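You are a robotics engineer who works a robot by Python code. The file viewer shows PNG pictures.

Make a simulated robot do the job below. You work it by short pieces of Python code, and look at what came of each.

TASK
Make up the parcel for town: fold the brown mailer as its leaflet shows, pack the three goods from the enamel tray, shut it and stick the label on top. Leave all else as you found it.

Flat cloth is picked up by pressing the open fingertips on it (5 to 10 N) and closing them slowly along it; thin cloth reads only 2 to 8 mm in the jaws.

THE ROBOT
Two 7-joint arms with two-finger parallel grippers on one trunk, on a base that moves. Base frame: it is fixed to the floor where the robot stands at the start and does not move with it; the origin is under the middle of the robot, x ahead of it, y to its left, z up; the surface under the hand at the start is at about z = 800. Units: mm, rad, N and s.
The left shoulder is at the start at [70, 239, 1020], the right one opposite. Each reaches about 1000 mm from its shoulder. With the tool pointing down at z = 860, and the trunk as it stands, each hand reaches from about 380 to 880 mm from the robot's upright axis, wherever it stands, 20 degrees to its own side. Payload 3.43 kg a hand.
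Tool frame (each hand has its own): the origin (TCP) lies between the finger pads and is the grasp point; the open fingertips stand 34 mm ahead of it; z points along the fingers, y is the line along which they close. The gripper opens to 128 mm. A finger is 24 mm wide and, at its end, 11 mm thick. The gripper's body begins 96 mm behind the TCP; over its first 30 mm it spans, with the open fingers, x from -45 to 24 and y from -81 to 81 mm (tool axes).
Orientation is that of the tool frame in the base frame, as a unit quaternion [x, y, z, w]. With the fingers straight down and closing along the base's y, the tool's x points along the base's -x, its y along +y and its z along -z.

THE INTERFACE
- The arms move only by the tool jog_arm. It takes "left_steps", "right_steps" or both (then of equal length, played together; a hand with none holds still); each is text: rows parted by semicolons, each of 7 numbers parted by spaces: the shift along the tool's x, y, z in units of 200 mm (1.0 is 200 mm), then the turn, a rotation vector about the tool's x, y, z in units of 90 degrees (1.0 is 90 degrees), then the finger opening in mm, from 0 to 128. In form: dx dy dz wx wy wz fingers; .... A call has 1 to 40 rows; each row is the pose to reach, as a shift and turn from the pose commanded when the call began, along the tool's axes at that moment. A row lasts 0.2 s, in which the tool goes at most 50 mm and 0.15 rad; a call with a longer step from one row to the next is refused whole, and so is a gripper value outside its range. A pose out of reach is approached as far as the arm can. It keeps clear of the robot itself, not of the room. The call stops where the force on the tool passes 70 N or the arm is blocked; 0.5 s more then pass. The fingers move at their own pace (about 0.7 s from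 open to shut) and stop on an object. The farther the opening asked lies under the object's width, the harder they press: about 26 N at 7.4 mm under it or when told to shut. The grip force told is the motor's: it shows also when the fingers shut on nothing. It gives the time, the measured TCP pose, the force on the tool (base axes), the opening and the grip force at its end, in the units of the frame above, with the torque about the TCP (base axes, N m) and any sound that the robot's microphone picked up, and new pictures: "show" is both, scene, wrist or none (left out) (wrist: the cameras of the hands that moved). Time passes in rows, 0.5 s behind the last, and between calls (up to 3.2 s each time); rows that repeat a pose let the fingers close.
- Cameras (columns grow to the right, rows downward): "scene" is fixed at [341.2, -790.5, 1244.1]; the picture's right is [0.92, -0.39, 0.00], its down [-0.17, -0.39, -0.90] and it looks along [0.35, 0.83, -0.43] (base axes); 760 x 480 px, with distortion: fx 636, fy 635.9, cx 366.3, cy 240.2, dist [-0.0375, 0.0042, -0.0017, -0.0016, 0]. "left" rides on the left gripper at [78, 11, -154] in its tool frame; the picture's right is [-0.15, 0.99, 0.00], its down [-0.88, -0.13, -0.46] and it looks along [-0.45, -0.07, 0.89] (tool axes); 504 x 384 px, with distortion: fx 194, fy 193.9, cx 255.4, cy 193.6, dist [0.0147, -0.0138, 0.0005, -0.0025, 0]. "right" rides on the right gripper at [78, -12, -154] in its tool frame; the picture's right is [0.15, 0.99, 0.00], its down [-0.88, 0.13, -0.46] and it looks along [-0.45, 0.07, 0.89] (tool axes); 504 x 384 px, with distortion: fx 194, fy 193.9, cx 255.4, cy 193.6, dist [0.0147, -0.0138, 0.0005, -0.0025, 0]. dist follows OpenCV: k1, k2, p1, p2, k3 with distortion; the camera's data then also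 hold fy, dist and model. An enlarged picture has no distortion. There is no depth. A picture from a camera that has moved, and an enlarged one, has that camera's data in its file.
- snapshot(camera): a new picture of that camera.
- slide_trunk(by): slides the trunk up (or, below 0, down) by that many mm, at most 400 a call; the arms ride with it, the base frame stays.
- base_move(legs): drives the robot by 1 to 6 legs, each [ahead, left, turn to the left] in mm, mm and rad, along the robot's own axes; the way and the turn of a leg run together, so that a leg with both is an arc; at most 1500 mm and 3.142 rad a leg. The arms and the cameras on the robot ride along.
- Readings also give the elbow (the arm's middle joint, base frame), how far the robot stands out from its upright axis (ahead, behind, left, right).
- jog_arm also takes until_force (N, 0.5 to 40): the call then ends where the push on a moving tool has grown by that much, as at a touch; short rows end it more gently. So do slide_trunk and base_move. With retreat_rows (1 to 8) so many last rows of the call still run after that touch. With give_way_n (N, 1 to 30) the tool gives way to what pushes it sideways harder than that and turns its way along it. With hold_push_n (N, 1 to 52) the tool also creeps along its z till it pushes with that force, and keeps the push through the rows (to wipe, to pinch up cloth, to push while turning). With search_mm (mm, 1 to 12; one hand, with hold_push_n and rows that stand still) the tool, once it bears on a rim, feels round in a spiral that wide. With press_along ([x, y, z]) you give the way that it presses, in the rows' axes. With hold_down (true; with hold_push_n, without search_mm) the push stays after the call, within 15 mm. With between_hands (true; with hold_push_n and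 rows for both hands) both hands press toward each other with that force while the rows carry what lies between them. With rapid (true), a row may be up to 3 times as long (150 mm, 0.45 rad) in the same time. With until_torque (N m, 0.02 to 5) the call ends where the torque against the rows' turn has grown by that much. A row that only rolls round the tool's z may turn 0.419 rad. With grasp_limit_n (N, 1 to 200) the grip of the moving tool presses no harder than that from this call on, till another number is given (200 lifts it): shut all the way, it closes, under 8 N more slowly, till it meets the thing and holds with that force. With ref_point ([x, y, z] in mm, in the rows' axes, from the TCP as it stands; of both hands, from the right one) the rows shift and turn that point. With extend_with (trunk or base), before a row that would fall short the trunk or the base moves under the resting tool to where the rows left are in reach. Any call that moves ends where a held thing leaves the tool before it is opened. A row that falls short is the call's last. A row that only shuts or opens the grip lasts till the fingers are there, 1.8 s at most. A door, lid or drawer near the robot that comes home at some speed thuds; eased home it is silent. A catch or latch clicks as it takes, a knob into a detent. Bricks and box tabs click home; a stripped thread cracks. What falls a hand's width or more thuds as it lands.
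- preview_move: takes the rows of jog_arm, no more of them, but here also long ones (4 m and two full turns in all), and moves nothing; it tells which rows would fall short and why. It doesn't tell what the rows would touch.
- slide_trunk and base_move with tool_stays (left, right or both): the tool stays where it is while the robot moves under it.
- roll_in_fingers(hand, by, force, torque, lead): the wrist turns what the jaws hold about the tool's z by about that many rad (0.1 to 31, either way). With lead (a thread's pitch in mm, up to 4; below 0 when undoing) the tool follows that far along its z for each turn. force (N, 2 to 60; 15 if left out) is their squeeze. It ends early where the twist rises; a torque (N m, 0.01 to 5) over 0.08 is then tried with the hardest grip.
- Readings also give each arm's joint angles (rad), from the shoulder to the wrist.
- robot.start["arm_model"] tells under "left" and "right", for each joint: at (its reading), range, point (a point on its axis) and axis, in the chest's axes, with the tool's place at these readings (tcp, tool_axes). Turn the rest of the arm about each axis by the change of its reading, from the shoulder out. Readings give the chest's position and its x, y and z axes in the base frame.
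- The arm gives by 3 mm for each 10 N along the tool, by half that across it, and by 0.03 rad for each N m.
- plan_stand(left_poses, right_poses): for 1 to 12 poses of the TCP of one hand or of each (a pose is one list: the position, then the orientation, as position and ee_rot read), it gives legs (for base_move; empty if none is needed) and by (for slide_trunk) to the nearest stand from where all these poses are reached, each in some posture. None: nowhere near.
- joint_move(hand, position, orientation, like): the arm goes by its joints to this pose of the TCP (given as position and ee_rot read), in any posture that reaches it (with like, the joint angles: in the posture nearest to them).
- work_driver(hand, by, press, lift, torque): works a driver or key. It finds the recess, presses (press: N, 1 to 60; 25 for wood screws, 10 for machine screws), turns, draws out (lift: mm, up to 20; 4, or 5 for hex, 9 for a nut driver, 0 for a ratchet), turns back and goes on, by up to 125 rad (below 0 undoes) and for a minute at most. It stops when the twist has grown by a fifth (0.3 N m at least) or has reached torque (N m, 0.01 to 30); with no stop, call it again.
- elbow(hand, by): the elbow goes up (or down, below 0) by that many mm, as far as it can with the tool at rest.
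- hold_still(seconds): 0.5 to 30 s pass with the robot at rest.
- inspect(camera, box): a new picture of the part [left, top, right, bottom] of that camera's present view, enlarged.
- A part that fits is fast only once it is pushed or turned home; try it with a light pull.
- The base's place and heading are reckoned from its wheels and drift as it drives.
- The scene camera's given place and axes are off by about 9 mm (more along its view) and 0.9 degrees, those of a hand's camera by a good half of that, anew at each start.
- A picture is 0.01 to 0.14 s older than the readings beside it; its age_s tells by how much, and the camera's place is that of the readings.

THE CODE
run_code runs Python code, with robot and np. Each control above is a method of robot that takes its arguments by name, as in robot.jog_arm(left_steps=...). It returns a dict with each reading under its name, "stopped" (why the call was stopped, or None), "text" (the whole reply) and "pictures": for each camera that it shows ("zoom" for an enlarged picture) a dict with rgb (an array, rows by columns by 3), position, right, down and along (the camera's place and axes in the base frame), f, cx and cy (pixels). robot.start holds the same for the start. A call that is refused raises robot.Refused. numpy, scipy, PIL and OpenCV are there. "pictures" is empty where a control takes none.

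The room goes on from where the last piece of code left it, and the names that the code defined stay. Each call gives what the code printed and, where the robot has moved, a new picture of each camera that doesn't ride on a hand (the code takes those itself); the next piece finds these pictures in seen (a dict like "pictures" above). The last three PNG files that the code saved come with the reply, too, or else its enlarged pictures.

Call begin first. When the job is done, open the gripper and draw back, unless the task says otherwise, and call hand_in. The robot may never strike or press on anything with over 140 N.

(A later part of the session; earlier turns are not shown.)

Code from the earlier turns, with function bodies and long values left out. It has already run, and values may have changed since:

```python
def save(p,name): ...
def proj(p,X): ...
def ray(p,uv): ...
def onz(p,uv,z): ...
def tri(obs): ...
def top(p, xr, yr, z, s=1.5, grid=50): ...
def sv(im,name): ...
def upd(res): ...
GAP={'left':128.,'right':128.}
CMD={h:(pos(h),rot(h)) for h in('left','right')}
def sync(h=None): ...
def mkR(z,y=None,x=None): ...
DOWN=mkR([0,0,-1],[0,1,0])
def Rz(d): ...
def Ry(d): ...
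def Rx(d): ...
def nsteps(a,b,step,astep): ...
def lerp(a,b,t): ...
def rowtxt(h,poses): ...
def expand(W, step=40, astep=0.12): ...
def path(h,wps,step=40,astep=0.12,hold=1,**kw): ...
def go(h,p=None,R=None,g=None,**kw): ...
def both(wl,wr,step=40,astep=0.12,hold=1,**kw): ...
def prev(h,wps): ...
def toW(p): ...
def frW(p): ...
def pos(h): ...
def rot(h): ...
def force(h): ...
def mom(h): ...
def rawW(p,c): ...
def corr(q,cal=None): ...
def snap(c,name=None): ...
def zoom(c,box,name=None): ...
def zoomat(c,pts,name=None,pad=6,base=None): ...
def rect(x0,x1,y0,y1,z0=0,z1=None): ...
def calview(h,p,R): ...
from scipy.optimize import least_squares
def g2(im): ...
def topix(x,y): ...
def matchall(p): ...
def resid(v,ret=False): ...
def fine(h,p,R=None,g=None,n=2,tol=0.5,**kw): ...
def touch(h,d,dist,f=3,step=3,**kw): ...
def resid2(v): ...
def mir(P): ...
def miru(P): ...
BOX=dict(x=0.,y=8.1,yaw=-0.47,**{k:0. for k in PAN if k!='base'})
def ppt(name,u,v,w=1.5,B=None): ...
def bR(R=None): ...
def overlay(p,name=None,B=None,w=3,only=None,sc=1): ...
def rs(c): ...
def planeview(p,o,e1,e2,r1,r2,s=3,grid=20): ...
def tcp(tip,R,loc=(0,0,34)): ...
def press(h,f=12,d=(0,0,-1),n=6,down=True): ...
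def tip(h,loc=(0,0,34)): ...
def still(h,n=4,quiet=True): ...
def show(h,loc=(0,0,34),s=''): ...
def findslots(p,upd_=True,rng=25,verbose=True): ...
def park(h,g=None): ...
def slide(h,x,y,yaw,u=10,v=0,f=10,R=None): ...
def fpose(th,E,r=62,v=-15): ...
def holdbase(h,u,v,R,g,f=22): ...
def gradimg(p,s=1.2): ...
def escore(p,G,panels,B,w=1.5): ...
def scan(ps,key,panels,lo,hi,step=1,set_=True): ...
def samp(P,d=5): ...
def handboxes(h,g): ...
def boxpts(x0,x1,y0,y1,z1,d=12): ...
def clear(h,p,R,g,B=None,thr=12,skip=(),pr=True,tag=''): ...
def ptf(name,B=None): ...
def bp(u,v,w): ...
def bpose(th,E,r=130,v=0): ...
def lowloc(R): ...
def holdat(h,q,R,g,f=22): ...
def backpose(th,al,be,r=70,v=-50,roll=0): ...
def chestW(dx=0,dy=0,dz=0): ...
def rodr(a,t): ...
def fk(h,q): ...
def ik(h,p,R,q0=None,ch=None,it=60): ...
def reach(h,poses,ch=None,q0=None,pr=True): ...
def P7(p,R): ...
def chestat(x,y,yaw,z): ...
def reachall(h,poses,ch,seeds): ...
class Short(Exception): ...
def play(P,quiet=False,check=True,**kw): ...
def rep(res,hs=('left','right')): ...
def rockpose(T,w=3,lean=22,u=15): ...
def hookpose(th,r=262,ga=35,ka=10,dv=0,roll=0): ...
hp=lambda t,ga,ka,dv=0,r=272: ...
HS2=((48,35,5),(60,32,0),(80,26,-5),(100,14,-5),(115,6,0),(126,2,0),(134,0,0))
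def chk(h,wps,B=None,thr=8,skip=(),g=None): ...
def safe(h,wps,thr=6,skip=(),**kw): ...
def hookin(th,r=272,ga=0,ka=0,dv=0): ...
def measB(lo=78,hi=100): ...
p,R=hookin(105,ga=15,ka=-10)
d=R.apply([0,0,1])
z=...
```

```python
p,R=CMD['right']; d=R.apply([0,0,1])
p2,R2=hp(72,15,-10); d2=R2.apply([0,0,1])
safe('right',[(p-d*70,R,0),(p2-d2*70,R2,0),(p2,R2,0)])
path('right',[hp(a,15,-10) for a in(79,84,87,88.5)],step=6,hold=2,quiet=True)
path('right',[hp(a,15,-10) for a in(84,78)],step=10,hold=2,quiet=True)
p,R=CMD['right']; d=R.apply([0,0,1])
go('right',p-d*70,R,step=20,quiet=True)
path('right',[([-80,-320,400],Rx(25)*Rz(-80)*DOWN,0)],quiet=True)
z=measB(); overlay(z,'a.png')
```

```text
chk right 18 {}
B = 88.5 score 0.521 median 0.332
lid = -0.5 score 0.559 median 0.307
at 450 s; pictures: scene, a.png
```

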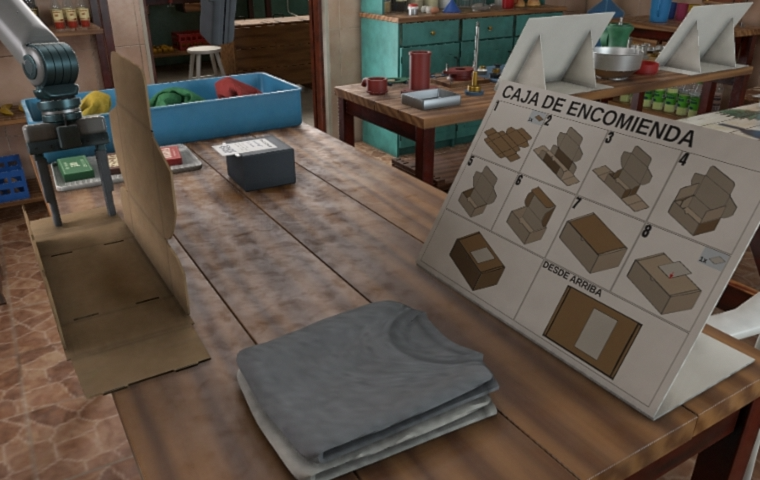

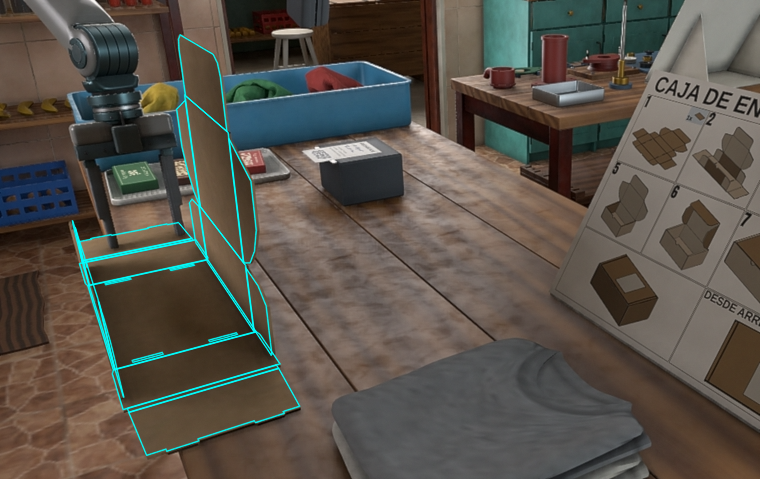

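```python
BOX['lid']=0
def fingerpts(g=0):
    P=[]
    for z in np.arange(34,-97,-3):
        t=11 if z>-8 else 16.5
        for x in(-12,12):
            for y in(-g/2-t,g/2+t): P.append((x,y,z))
    return np.array(P,float)
FPT=fingerpts()
def earR(s): return bR(Rx(-55*s)*Rz(90*s)*DOWN)
def earpose(s,f,ang,r=48,zt=19):
    R=earR(s); Rb=Rz(BOX['yaw']); L=Rb.inv().apply(R.apply(FPT-[0,0,34]))
    def place(phi):
        a=np.radians(phi); return np.array([f*(76-r*np.sin(a)),s*(115+r*np.cos(a)),zt])
    def got(phi):
        Q=L+place(phi); a=f*(76*f-Q[:,0]); b=s*Q[:,1]-115; rad=np.hypot(a,b)
        m=(rad<71)&(Q[:,2]<80); an=np.degrees(np.arctan2(a,b)); an=np.where(an<-100,an+360,an)
        return (an+np.degrees(1.5/rad))[m].max()
    lo,hi=-60,170
    for i in range(25):
        mid=(lo+hi)/2
        if got(mid)<ang: lo=mid
        else: hi=mid
    return tcp(bp(*place(lo)),R),R
EN={(-1,-1):'eFR',(-1,1):'eBR',(1,-1):'eFL',(1,1):'eBL'}
for f in(-1,1):
    for a in(-10,0,30,60,90,115,135):
        p,R=earpose(-1,f,a); o=clear('right',p,R,0,{**BOX,EN[(-1,f)]:max(a,0)},thr=12,pr=False); print(f,a,np.round(p),{k:v for k,v in o.items() if 'table' not in k and not k.startswith('tip')})
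    reach('right',[earpose(-1,f,a) for a in(-10,60,135)])
```

```text
-1 -10 [-293. -155.   39.] {'fing+/eFR': 11.8}
-1 0 [-276. -163.   39.] {'fing+/eFR': 0.8, 'fing-/eFR': 11.7}
-1 30 [-253. -164.   39.] {}
-1 60 [-230. -151.   39.] {}
-1 90 [-216. -125.   39.] {}
-1 115 [-217. -108.   39.] {}
-1 135 [-222.  -94.   39.] {}
err 0.0 q [ 0.84  1.08 -1.64  2.04 -1.21  0.43 -1.27] minmargin 0.47 j 4 elbow [-442. -605.  334.]
err 0.0 q [ 0.78  0.99 -1.44  1.89 -1.17  0.59 -1.28] minmargin 0.62 j 4 elbow [-426. -585.  307.]
err 0.0 q [ 0.77  0.88 -1.41  1.9  -1.36  0.58 -1.07] minmargin 0.62 j 4 elbow [-400. -553.  280.]
1 -10 [ -82. -153.   39.] {'fing-/eBR': 10.0}
1 0 [ -99. -162.   39.] {'fing+/eBR': 9.9, 'fing-/eBR': 0.8}
1 30 [-122. -163.   39.] {}
1 60 [-145. -150.   39.] {}
1 90 [-159. -125.   39.] {}
1 115 [-159. -108.   39.] {}
1 135 [-154.  -94.   39.] {}
err 0.0 q [ 1.03  0.78 -1.56  1.42 -0.81  0.78 -1.56] minmargin 1.0 j 3 elbow [-330. -520.  320.]
err 0.0 q [ 0.9   0.87 -1.46  1.64 -0.99  0.7  -1.42] minmargin 0.87 j 4 elbow [-374. -551.  307.]
err 0.0 q [ 0.87  0.8  -1.43  1.7  -1.18  0.65 -1.22] minmargin 0.81 j 4 elbow [-362. -528.  286.]
at 450 s; pictures: none, as the robot has not moved
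```

```python
def lift(h,d=15):
    sync(h); go(h,pos(h)+[0,0,d],step=6,quiet=True)
lift('left')
RC=bR(Ry(-15)*DOWN)
safe('left',[(bp(-10,270,160),None,None),(bp(-20,270,170),RC,128),(bp(-10,25,170),RC,128),(tcp(bp(10,25,30),RC),RC,128)])
holdat('left',bp(10,25,3),RC,128,25)
sync('right')
p,R=earpose(-1,-1,-14)
safe('right',[([-200,-300,220],R,0),(p+[0,-40,110],R,0),(p,R,0)])
fine('right',p,R)
def sweep(h,s,f,angs,**kw): return path(h,[earpose(s,f,a) for a in angs],step=8,hold=2,quiet=True,**kw)
sweep('right',-1,-1,[0,15,30,45,60,75,90]); print(force('right'))
BOX['eFR']=90; zr=snap('right'); overlay(zr,'a.png',sc=2)
sweep('right',-1,-1,[102,114,125]); print(force('right'))
BOX['eFR']=125; zr=snap('right'); overlay(zr,'b.png',sc=2)
sweep('right',-1,-1,[110,95,80,65,55])
BOX['eFR']=85; zr=snap('right'); overlay(zr,'c.png',sc=2)
```

```text
chk left 41 {}
L p=[-175.1   48.3   38.3] F=[-1.   3.4 24.4] M=[0.11 0.08 0.03] gap=127.5 gf=0.0 
chk right 26 {}
[ 0.971 -0.952  0.6  ]
[-0.662 -2.429  0.2  ]
at 478 s; pictures: scene, a.png, b.png, c.png
```

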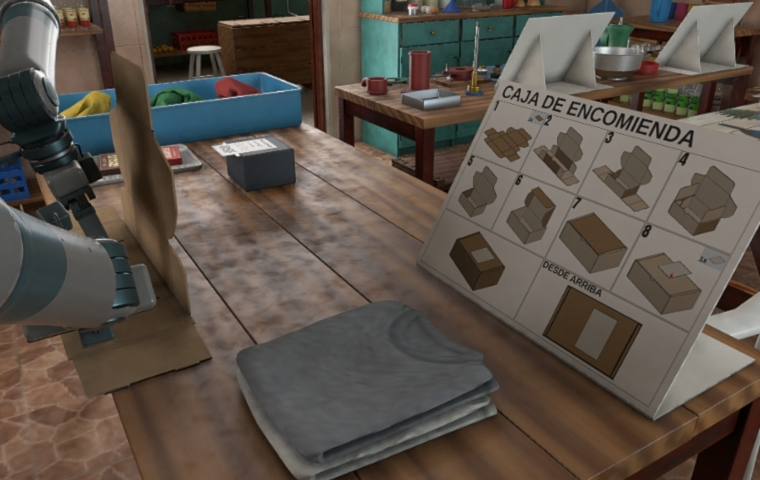

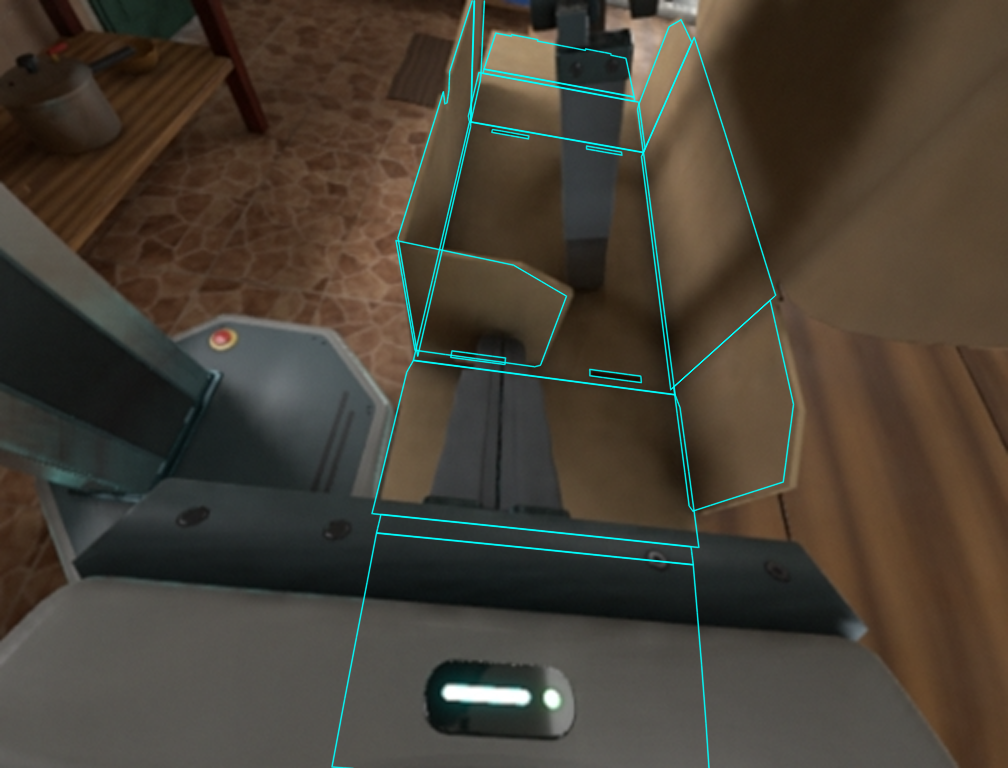

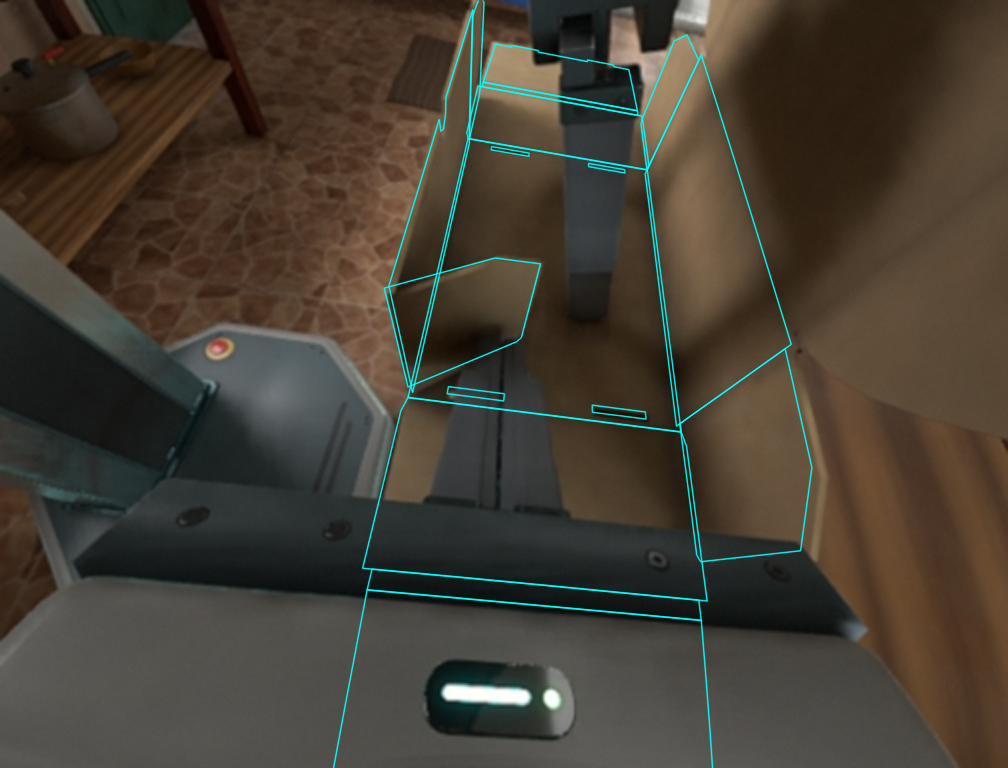

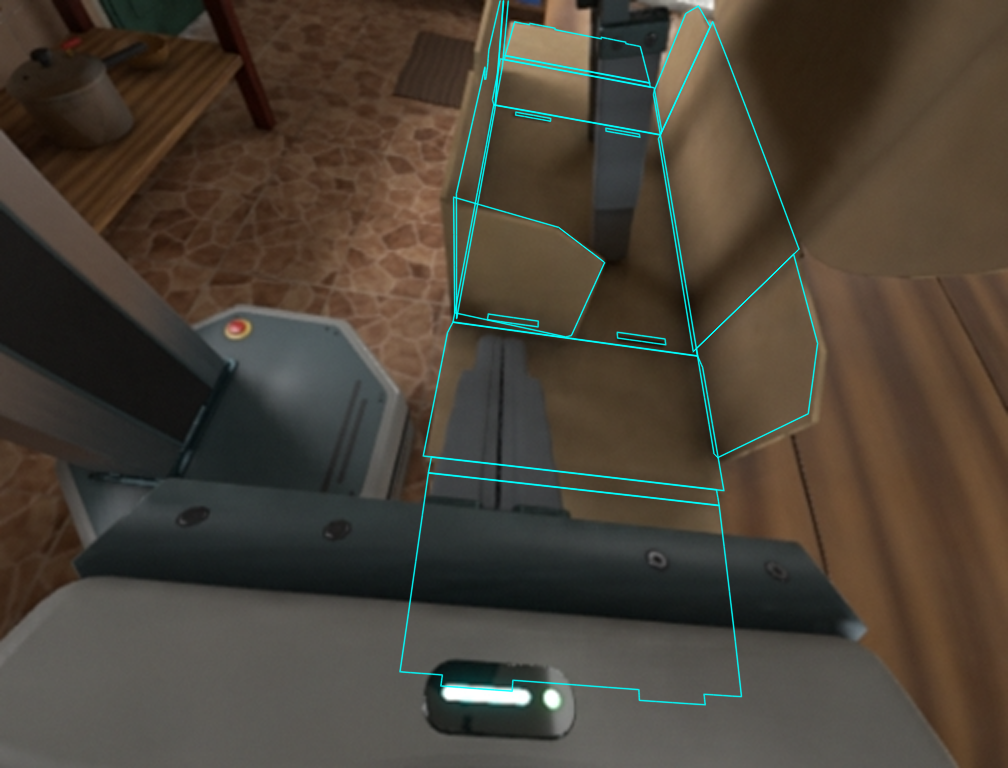

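```python
p0,R=CMD['right']; p,R=earpose(-1,1,-14); d=R.apply([0,0,1])
safe('right',[(p0+[0,-90,20],R,0),(p+[0,-95,25],R,0),(p,R,0)])
fine('right',p,R)
sweep('right',-1,1,[0,15,30,45,60,75,90,102,114,126])
sweep('right',-1,1,[110,95,80,65,55])
BOX['eBR']=85
p0,R=CMD['right']
path('right',[(p0+[-30,-80,50],R,0),(bp(-20,-200,150),bR(Rx(25)*Rz(-90)*DOWN),0)],quiet=True)
go('right',None,None,128,hold=3,quiet=True)
b=snap('right'); z=zoomat('right',rect(-280,-100,-120,60,0,85),base=b); overlay(z,'a.png',w=1.5); save(z,'b.png')
path('right',[([-130,-330,380],Rx(25)*Rz(-80)*DOWN,0)],quiet=True)
z=measB(); scan(z,'F',['F','eFR','eFL'],82,96,0.5); scan(z,'eFR',['eFR'],60,110); scan(z,'eBR',['eBR'],60,110)
z=zoomat('scene',rect(-280,-90,-200,200,0,100)); overlay(z,'c.png',w=1.5)
```

```text
chk right 18 {}
slots not found [(np.float64(-117.50699877860873), np.float64(105.56128406483411)), (np.float64(-180.61125699800976), np.float64(64.76334094959975)), (np.float64(-230.21714282157748), np.float64(143.1390886302638)), (np.float64(-261.0377096347285), np.float64(-83.44745413503566))]
B = 85.0 score 0.371 median 0.313
lid = 8.0 score 0.351 median 0.324
F = 85.0 score 0.407 median 0.345
eFR = 87.0 score 0.43 median 0.355
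eBR = 86.0 score 0.312 median 0.236
at 498 s; pictures: scene, a.png, b.png, c.png
```

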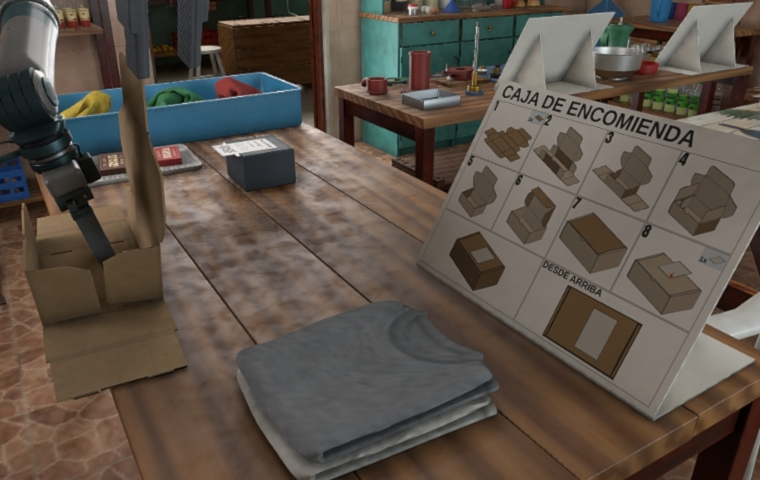

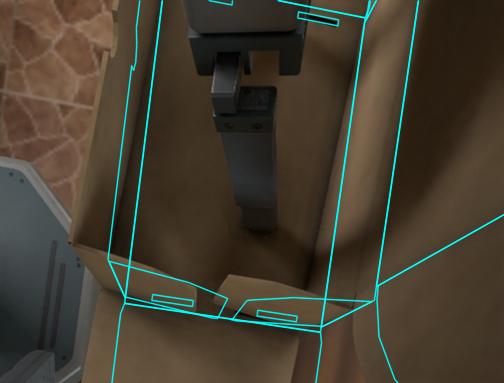

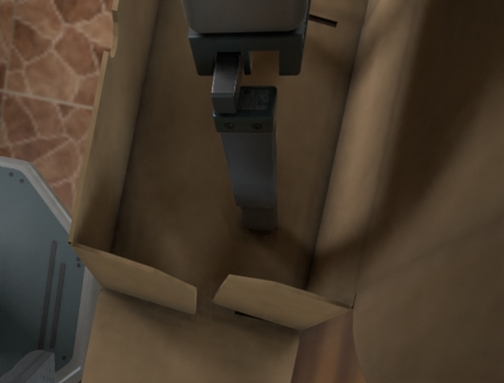

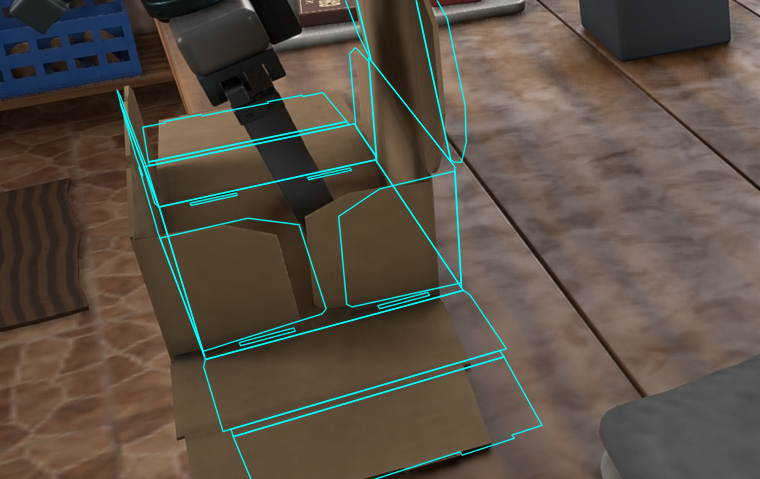

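```python
from scipy.optimize import minimize
def fit(ps,keys,panels,sig=(4,2,1.2),steps=None):
    ps=ps if isinstance(ps,list) else [ps]
    for s in sig:
        Gs=[tuple(g*s/1.6 for g in gradimg(p,s)) for p in ps]
        f=lambda v:-sum(escore(p,G,panels,{**BOX,**dict(zip(keys,v))}) for p,G in zip(ps,Gs))
        v0=np.array([BOX[k] for k in keys],float); st=np.array([(0.4 if k=='yaw' else 1.0)*s for k in keys])
        r=minimize(f,v0,method='Nelder-Mead',options=dict(initial_simplex=np.r_[[v0],v0+np.diag(st)],xatol=0.05,fatol=1e-4,maxfev=400))
        BOX.update(dict(zip(keys,map(float,r.x))))
    print('fit',{k:round(BOX[k],1) for k in keys},round(-r.fun,3))
def clickfit(obs,keys):
    # obs: (picture, panel, u, v, w, (px,py))
    def f(v):
        B={**BOX,**dict(zip(keys,v))}
        return np.concatenate([(proj(p,ppt(k,u,vv,w,B))[0]-np.array(uv))*np.linalg.norm(p['position']-ppt(k,u,vv,w,B))/p['f'] for p,k,u,vv,w,uv in obs])
    r=least_squares(f,[BOX[k] for k in keys],loss='soft_l1'); BOX.update(dict(zip(keys,map(float,r.x))))
    print('clickfit',{k:round(BOX[k],1) for k in keys},'res',np.round(np.abs(r.fun).reshape(-1,2).max(1),1))
BOX.update(lid=0,B=88.5,F=88,x=-199,y=28,yaw=-5)
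zz=zoomat('scene',rect(-310,-70,-290,330,0,120))
fit(zz,['x','y','yaw'],['sR','iR','sL','iL'])
scan(zz,'F',['F','eFR','eFL'],80,96,0.5); scan(zz,'B',['eBR','eBL','wR'],80,96,0.5); scan(zz,'eFR',['eFR'],60,120); scan(zz,'eBR',['eBR'],60,120)
overlay(zz,'a.png',w=1.5,sc=1.5); print(pos('left'),force('left'),mom('left'))
```

```text
fit {'x': -197.2, 'y': 30.7, 'yaw': -3.5} 0.351
F = 89.0 score 0.45 median 0.338
B = 85.0 score 0.462 median 0.336
eFR = 84.0 score 0.548 median 0.25
eBR = 89.0 score 0.559 median 0.259
[-177.977   48.823   38.9  ] [-5.311  4.423 26.6  ] [ 0.09  0.27 -0.29]
at 500 s; pictures: a.png
```

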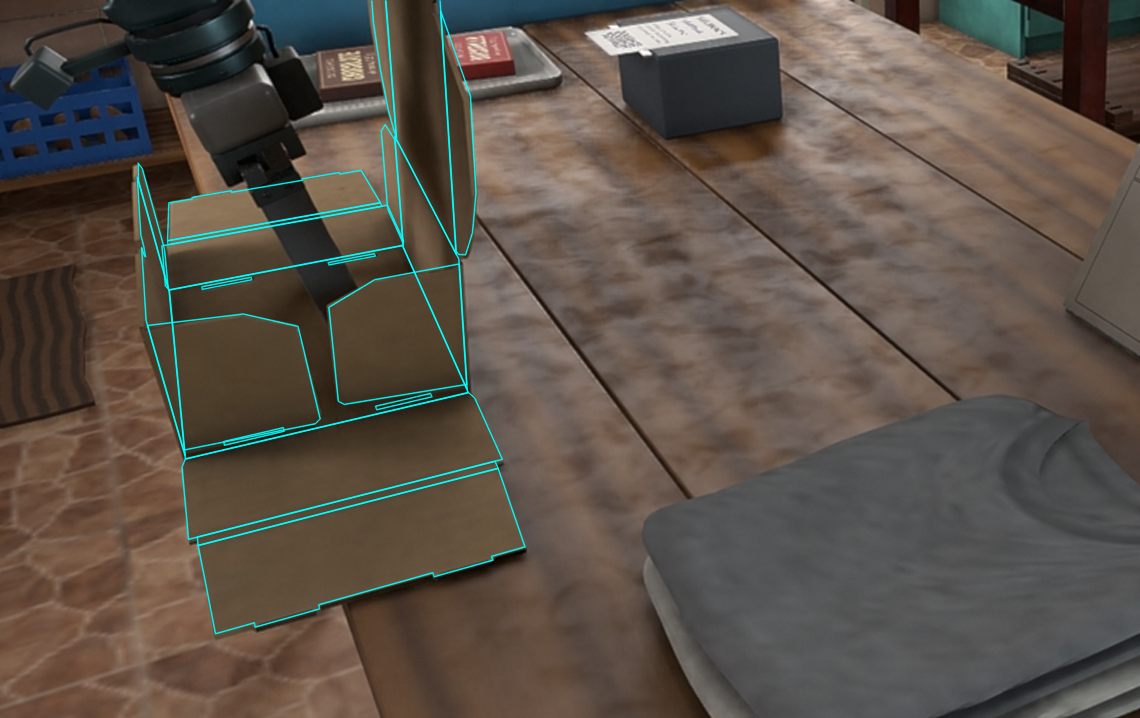

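```python
lift('left')
p=pos('left'); d=rot('left').apply([0,0,1])
safe('left',[(p-d*130,None,None),([-230,300,200],bR(Rx(-20)*Rz(45)*DOWN),0)])
zz=zoomat('scene',rect(-310,-70,-290,330,0,120)); fit(zz,['x','y','yaw'],['sR','iR','sL','iL'],(2,1.2))
RC=bR(Ry(-15)*DOWN)
sync('right')
safe('right',[([-230,-300,250],RC,100),(bp(-30,-30,190),RC,100),(tcp(bp(15,-30,30),RC),RC,100)])
holdat('right',bp(15,-30,3),RC,100,32)
zz=zoomat('scene',rect(-310,-70,-290,330,0,120)); fit(zz,['x','y','yaw'],['sR','iR','sL','iL'],(2,1.2))
p,R=earpose(1,-1,-14)
safe('left',[(p+[0,60,120],R,0),(p,R,0)])
fine('left',p,R)
def sweepg(h,s,f,angs,lim=6):
    out=[]
    for a in angs:
        r=path(h,[earpose(s,f,a)],step=6,hold=1,quiet=True,until_force=lim); out.append((a,np.round(force(h),1).tolist()))
        if r['stopped']: print('STOP at',a,r['stopped'][:80]); print(out); return False
    print(out); return True
ok=sweepg('left',1,-1,[0,15,30,45,60,75,90,102,114,126])
BOX['eFL']=126 if ok else 45; overlay(snap('left'),'a.png',sc=2,w=1.5)
if ok: sweep('left',1,-1,[110,95,80,65,55]); BOX['eFL']=86; overlay(snap('left'),'b.png',sc=2,w=1.5)
```

```text
chk left 19 {}
L p=[-234.5  298.9  188.2] F=[-0.2  1.2 -0.3] M=[ 0.03  0.03 -0.04] gap=0.0 gf=18.6 
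Traceback (most recent call last):
  File "code59", line 4, in <module>
    safe('left',[(p-d*130,None,None),([-230,300,200],bR(Rx(-20)*Rz(45)*DOWN),0)])
    ~~~~^^^^^^^^^^^^^^^^^^^^^^^^^^^^^^^^^^^^^^^^^^^^^^^^^^^^^^^^^^^^^^^^^^^^^^^^^
  File "code50", line 12, in safe
    return path(h,wps,**kw)
  File "code5", line 71, in path
    return play(P,**kw)
  File "code40", line 19, in play
    rep(res,list(P)); raise Short('stopped or off: '+str(res['stopped']))
                      ^^^^^^^^^^^^^^^^^^^^^^^^^^^^^^^^^^^^^^^^^^^^^^^^^^^
Short: stopped or off: None
at 505 s; pictures: scene
```

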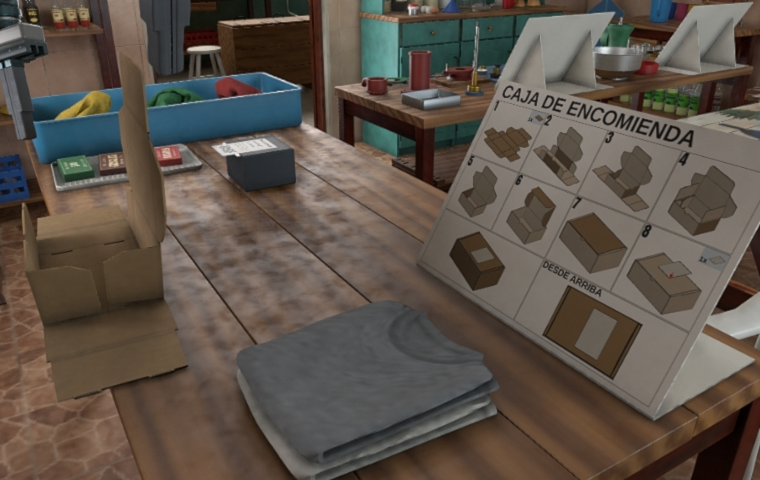

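```python
def lift(h,d=22):
    sync(h); play(expand({h:[(pos(h)+[0,0,d],None,None)]},6),quiet=True,check=False,until_force=39); still(h,1); sync(h)
def lift(h,d=22):
    sync(h); a=CMD[h][1].inv().apply([0,0,1.])
    rows='; '.join(' '.join(f'{v:.5f}' for v in a*d*k/4/200)+f' 0 0 0 {GAP[h]:.1f}' for k in(1,2,3,4,4))
    upd(robot.jog_arm(**{h+'_steps':rows})); sync(h)
sync()
zz=zoomat('scene',rect(-310,-70,-290,330,0,120)); fit(zz,['x','y','yaw'],['sR','iR','sL','iL'],(2,1.2))
RC=bR(Ry(-15)*DOWN)
safe('right',[([-200,-300,250],RC,100),(bp(-30,-30,190),RC,100),(tcp(bp(15,-30,30),RC),RC,100)])
holdat('right',bp(15,-30,3),RC,100,32)
zz=zoomat('scene',rect(-310,-70,-290,330,0,120)); fit(zz,['x','y','yaw'],['sR','iR','sL','iL'],(2,1.2))
p,R=earpose(1,-1,-14)
sync('left')
safe('left',[(p+[0,60,120],R,0),(p,R,0)])
fine('left',p,R)
def sweepg(h,s,f,angs,lim=6):
    out=[]
    for a in angs:
        r=path(h,[earpose(s,f,a)],step=6,hold=1,quiet=True,until_force=lim); out.append((a,np.round(force(h),1).tolist()))
        if r['stopped']: print('STOP at',a,r['stopped'][:80]); print(out); return False
    print(out); return True
ok=sweepg('left',1,-1,[0,15,30,45,60,75,90,102,114,126])
BOX['eFL']=126 if ok else 45; overlay(snap('left'),'a.png',sc=2,w=1.5)
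if ok: sweep('left',1,-1,[110,95,80,65,55]); BOX['eFL']=86; overlay(snap('left'),'b.png',sc=2,w=1.5)
```

```text
fit {'x': -196.6, 'y': 31.0, 'yaw': -3.5} 0.346
chk right 38 {}
R p=[-180.4    2.2   38.5] F=[-1.  -4.8 31.8] M=[0.09 0.08 0.  ] gap=99.3 gf=0.0 
fit {'x': -196.6, 'y': 31.2, 'yaw': -3.4} 0.373
chk left 17 {}
[(0, [-0.8, -0.3, -0.3]), (15, [-1.4, -0.7, 0.1]), (30, [-1.8, -0.1, -0.2]), (45, [-1.1, -0.1, -0.4]), (60, [-1.9, 0.5, -1.3]), (75, [-1.1, 0.8, -0.6]), (90, [-0.8, 0.9, -0.7]), (102, [0.5, 0.9, 0.0]), (114, [-1.3, 1.3, -1.5]), (126, [0.3, 1.5, 0.8])]
at 535 s; pictures: scene, a.png, b.png
```

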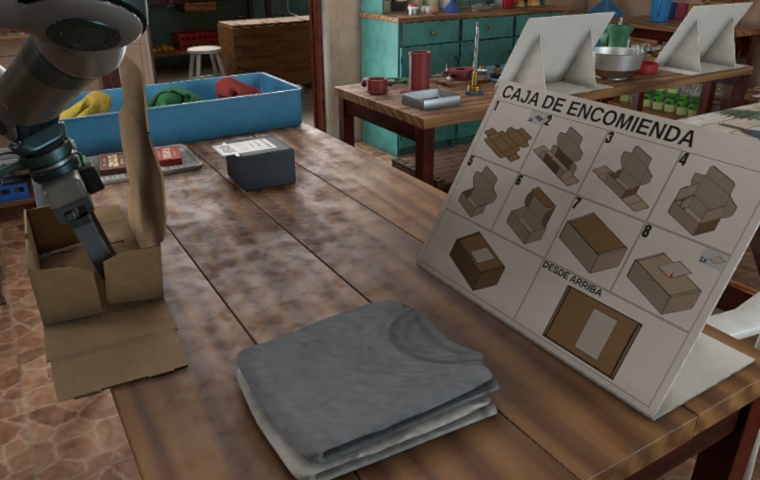

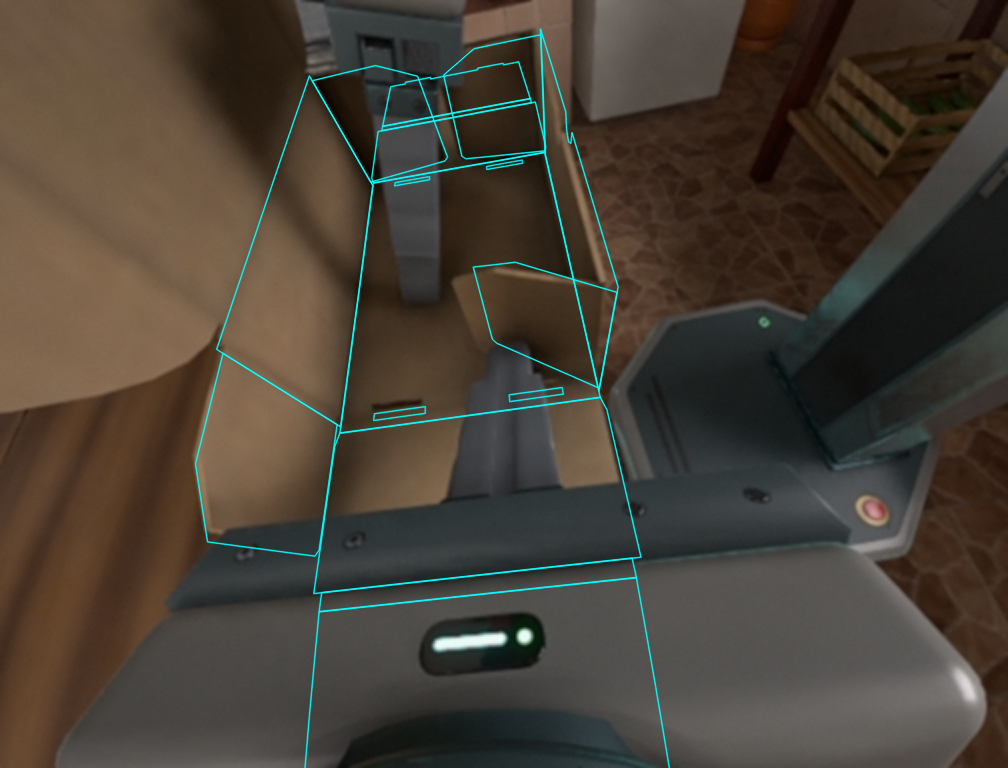

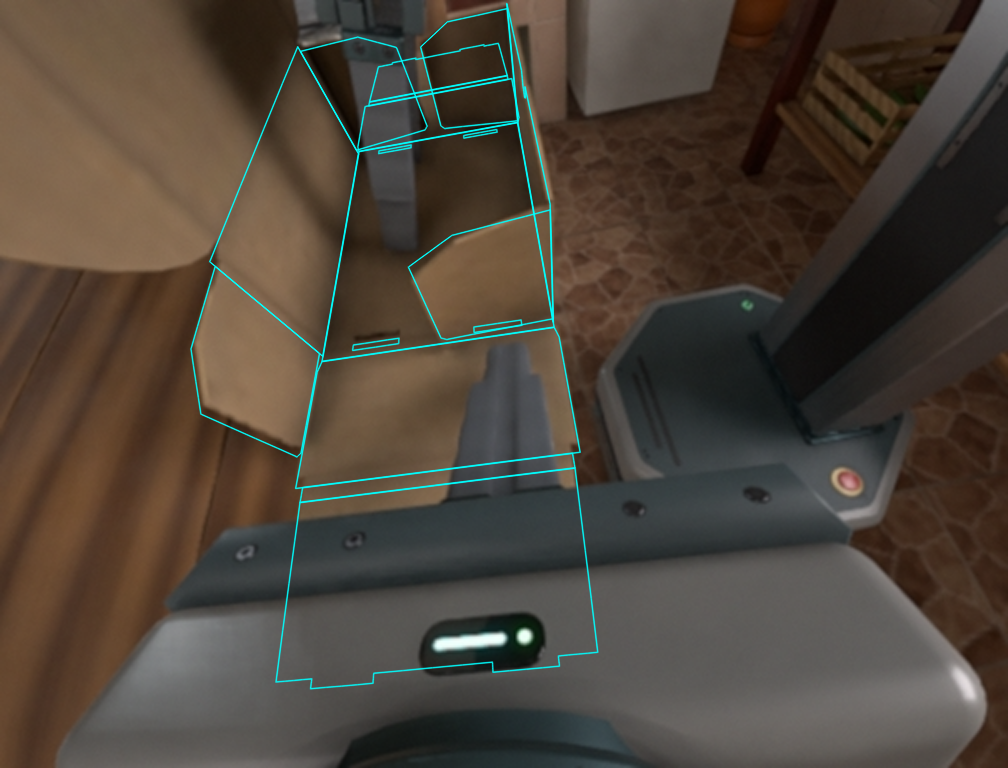

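```python
b=snap('left'); zl=zoomat('left',rect(-280,-100,120,220,0,85),base=b)
s=onz(b,[(376/2,336/2)],2)[0]; print('slot seen',s,'model',bp(40.3,111.6,2))
BOX['y']+=s[1]-bp(40.3,111.6,2)[1]
overlay(zl,'a.png',w=1.5,sc=2)
p0,R=CMD['left']; p,R=earpose(1,1,-14)
safe('left',[(p0+[0,90,20],R,0),(p+[0,95,25],R,0),(p,R,0)])
fine('left',p,R)
ok=sweepg('left',1,1,[0,15,30,45,60,75,90,102,114,127])
BOX['eBL']=127 if ok else 45; overlay(snap('left'),'b.png',sc=2,w=1.5)
if ok: sweep('left',1,1,[110,95,80,65,55]); BOX['eBL']=86; overlay(snap('left'),'c.png',sc=2,w=1.5)
```

```text
slot seen [-150.414  134.664    2.   ] model [-149.7    140.144    2.   ]
chk left 18 {}
[(0, [0.4, 0.1, 0.6]), (15, [2.0, -1.4, 0.2]), (30, [2.3, -0.0, 0.2]), (45, [2.9, -0.2, 0.8]), (60, [0.8, 0.7, -0.4]), (75, [0.8, 0.8, 0.7]), (90, [-0.1, 0.3, -0.2]), (102, [0.4, 1.3, -0.5]), (114, [0.9, 1.7, 0.2]), (127, [-0.0, 1.8, 0.9])]
at 553 s; pictures: scene, a.png, b.png, c.png
```

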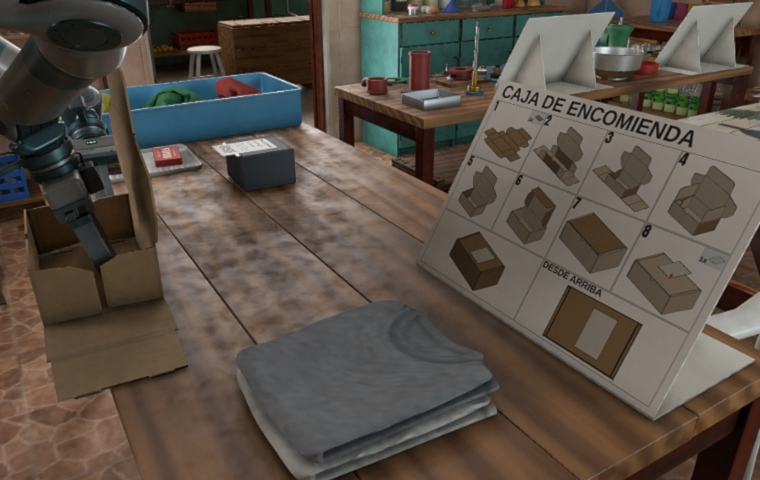

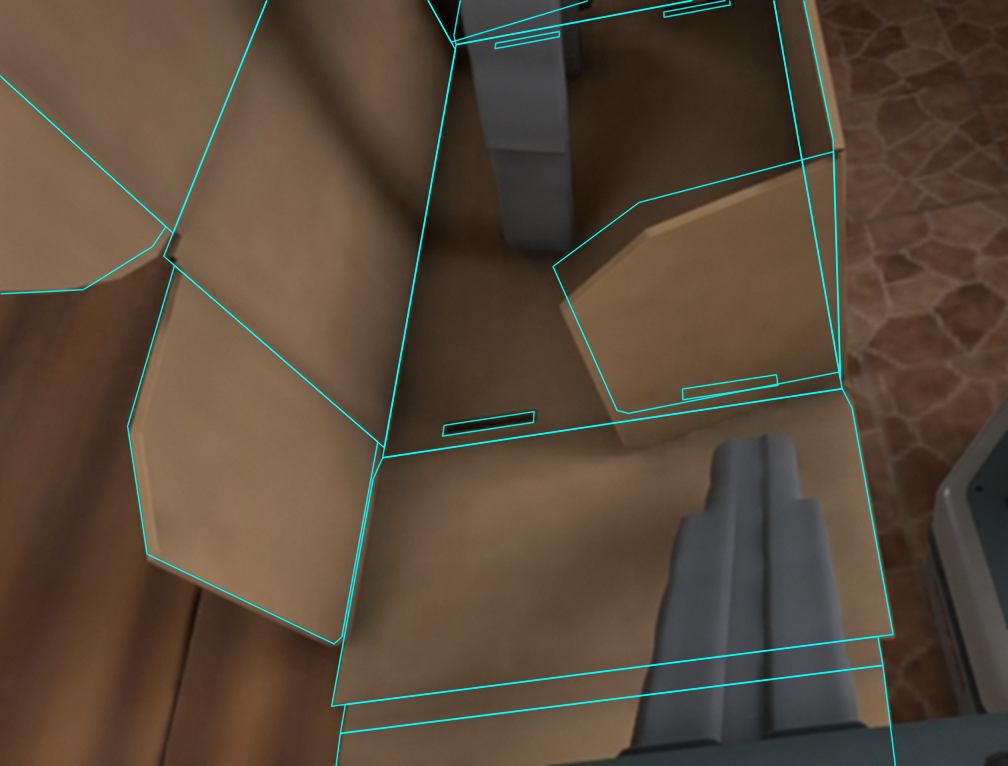

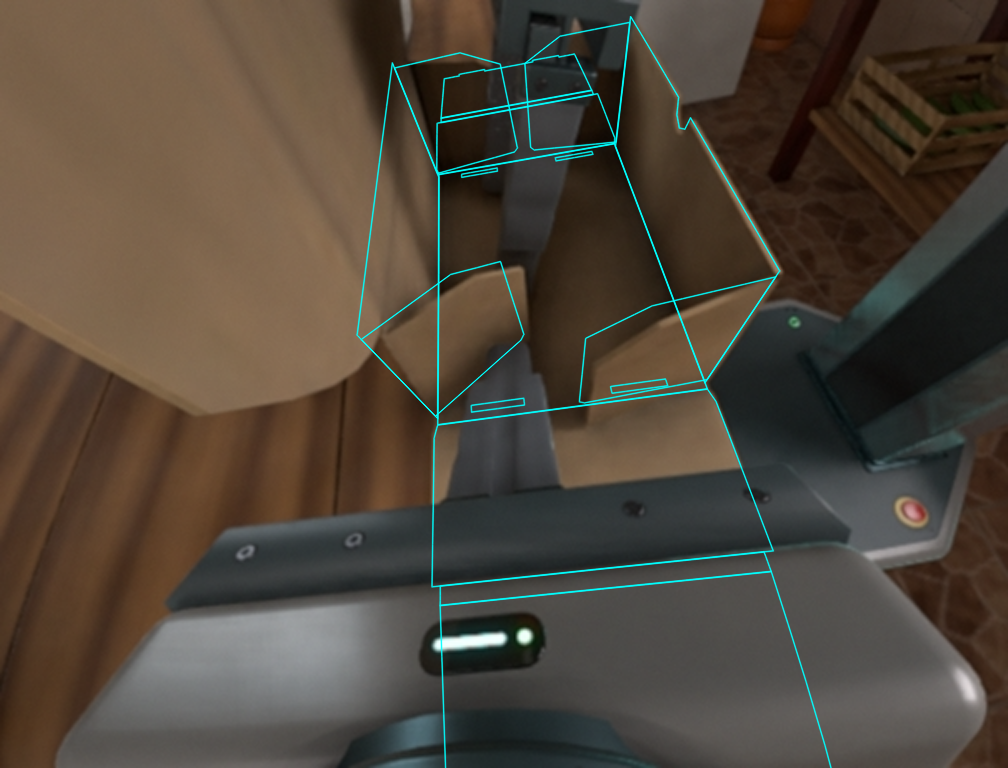

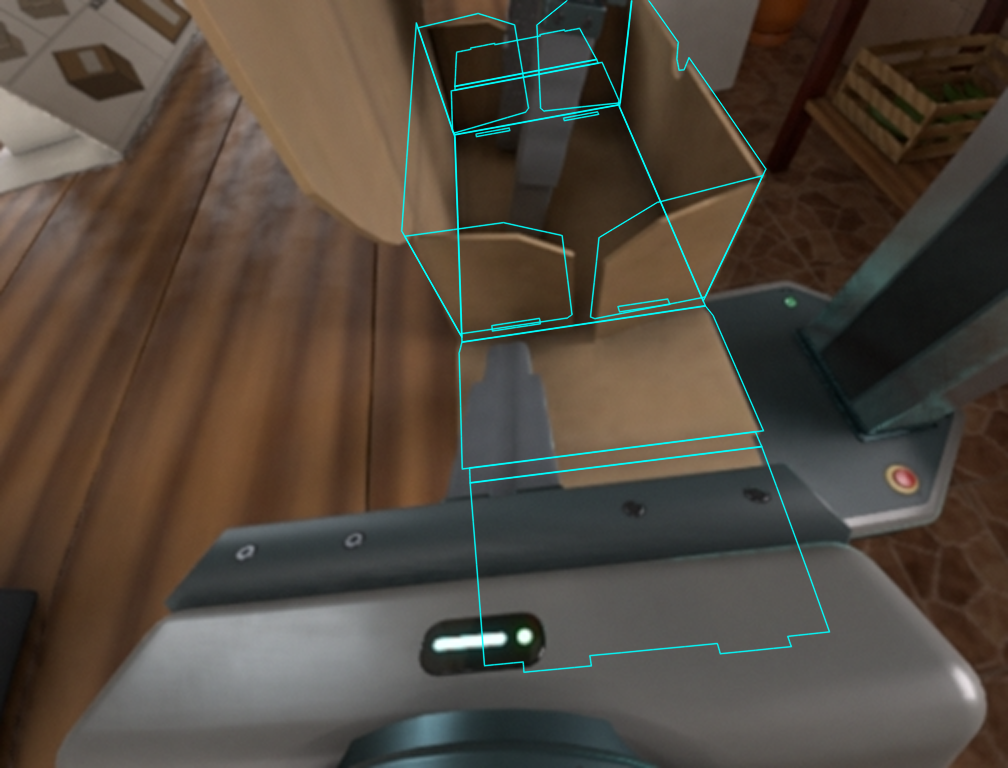

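```python
p0,R=CMD['left']
Rv=bR(Rx(15)*Rz(90)*DOWN)
safe('left',[(p0+[-25,70,60],R,0),(bp(-15,215,170),bR(Rx(-15)*Rz(90)*DOWN),0)])
go('left',None,None,128,hold=3,quiet=True)
b=snap('left'); zl=zoomat('left',rect(-280,-105,100,190,0,85),base=b)
zz=zoomat('scene',rect(-310,-70,-290,330,0,120))
BOX.update(eFL=78,eBL=80,B=90)
fit([zl],['F','eFL'],['eFL']); fit([zl],['B','eBL'],['eBL'])
scan(zz,'eFR',['eFR'],60,120); scan(zz,'eBR',['eBR'],60,120)
overlay(zl,'a.png',w=1.5,sc=2); overlay(zz,'b.png',w=1.5,sc=1.5)
```

```text
chk left 12 {}
fit {'F': 91.0, 'eFL': 75.4} 0.456
fit {'B': 96.3, 'eBL': 81.2} 0.472
eFR = 91.0 score 0.576 median 0.328
eBR = 106.0 score 0.584 median 0.307
at 557 s; pictures: scene, a.png, b.png
```

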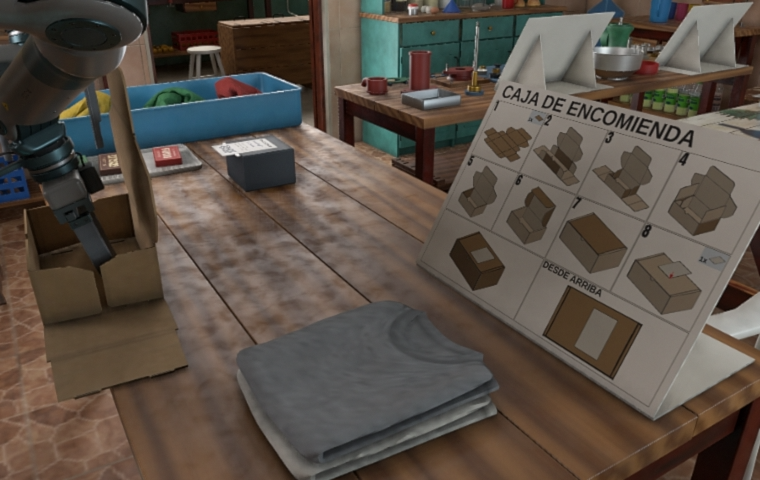

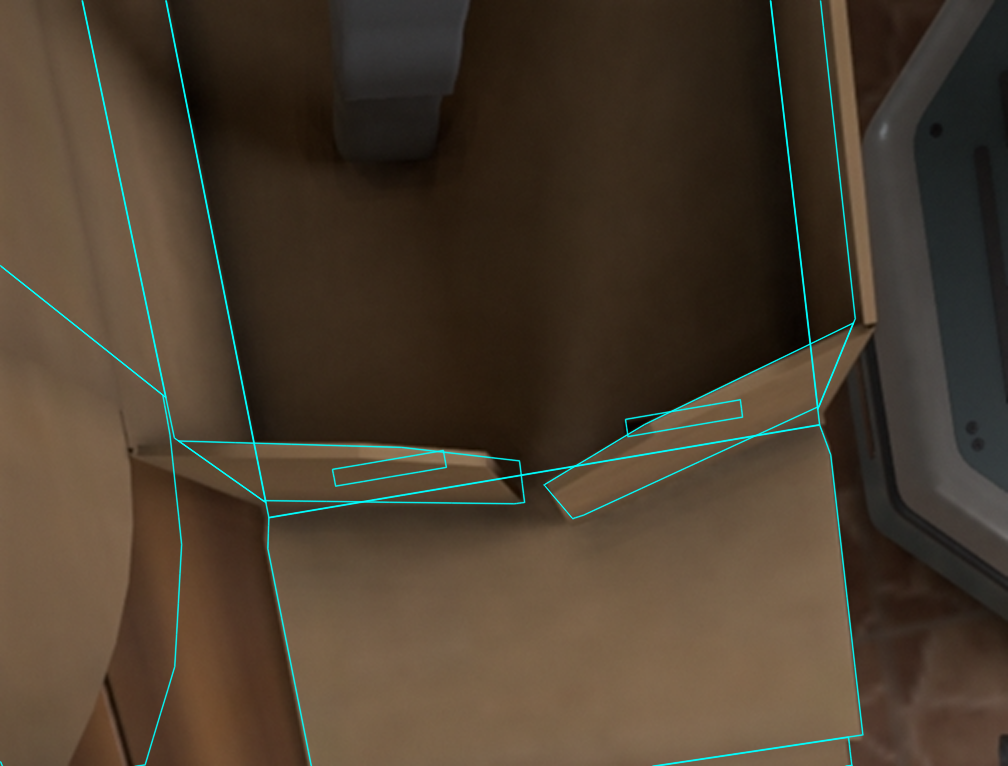

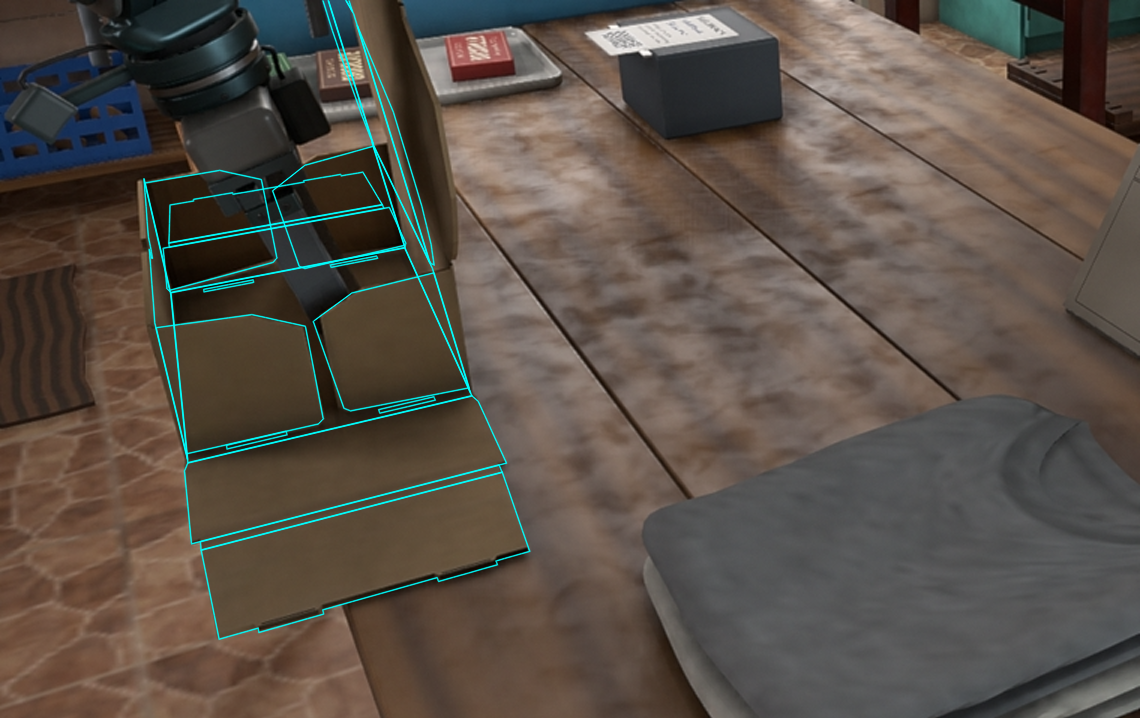

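```python
c2=lambda x,y,s=2:((x+0.5)/s-0.5,(y+0.5)/s-0.5)
BOX.update(B=90,F=89)
clickfit([(zl,'B',160,115,1.5,c2(131,451)),(zl,'F',-160,115,1.5,c2(869,324)),(zl,'eBL',141,186,1.5,c2(487,459)),(zl,'eFL',-141,186,1.5,c2(545,484)),(zl,'eFL',-82,186,0,c2(575,519))],['B','F','eBL','eFL'])
BOX.update(eFR=86,eBR=90)
go('left',None,None,0,hold=3,quiet=True)
p,R=earpose(1,-1,55)
safe('left',[(p+[0,80,70],R,0),(p+[0,30,5],R,0),(p,R,0)],thr=5)
fine('left',p,R)
ok=sweepg('left',1,-1,[75,90,105,120,130,137])
sweep('left',1,-1,[120,105,90,75,65])
p0,R=CMD['left']; p,R=earpose(1,1,60); BOX['eFL']=88
safe('left',[(p0+[0,25,0],R,0),(p+[0,25,0],R,0),(p,R,0)],thr=4)
ok=sweepg('left',1,1,[75,90,105,120,130,137])
sweep('left',1,1,[120,105,90,75,65]); BOX['eBL']=88
p0,R=CMD['left']
safe('left',[(p0+[-25,70,60],R,0),(bp(-15,215,170),bR(Rx(-15)*Rz(90)*DOWN),0)])
go('left',None,None,128,hold=3,quiet=True)
b=snap('left'); zl=zoomat('left',rect(-280,-105,100,190,0,85),base=b); overlay(zl,'a.png',w=1.5,sc=2)
```

```text
clickfit {'B': 90.2, 'F': 89.7, 'eBL': 81.2, 'eFL': 75.7} res [1.6 1.7 0.4 0.9 0.6]
chk left 14 {}
[(75, [-0.4, 0.9, 0.3]), (90, [1.4, 0.8, 0.0]), (105, [-0.7, 0.6, 0.2]), (120, [0.1, 1.1, 0.1]), (130, [0.4, 1.9, 0.0]), (137, [0.2, 1.5, -0.9])]
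chk left 9 {}
[(75, [0.4, 0.8, 0.0]), (90, [-0.1, -0.7, -0.4]), (105, [0.4, 0.0, -0.4]), (120, [0.7, 1.0, -0.1]), (130, [0.6, 1.7, 1.4]), (137, [0.2, 1.3, 0.1])]
chk left 12 {}
at 585 s; pictures: scene, a.png
```

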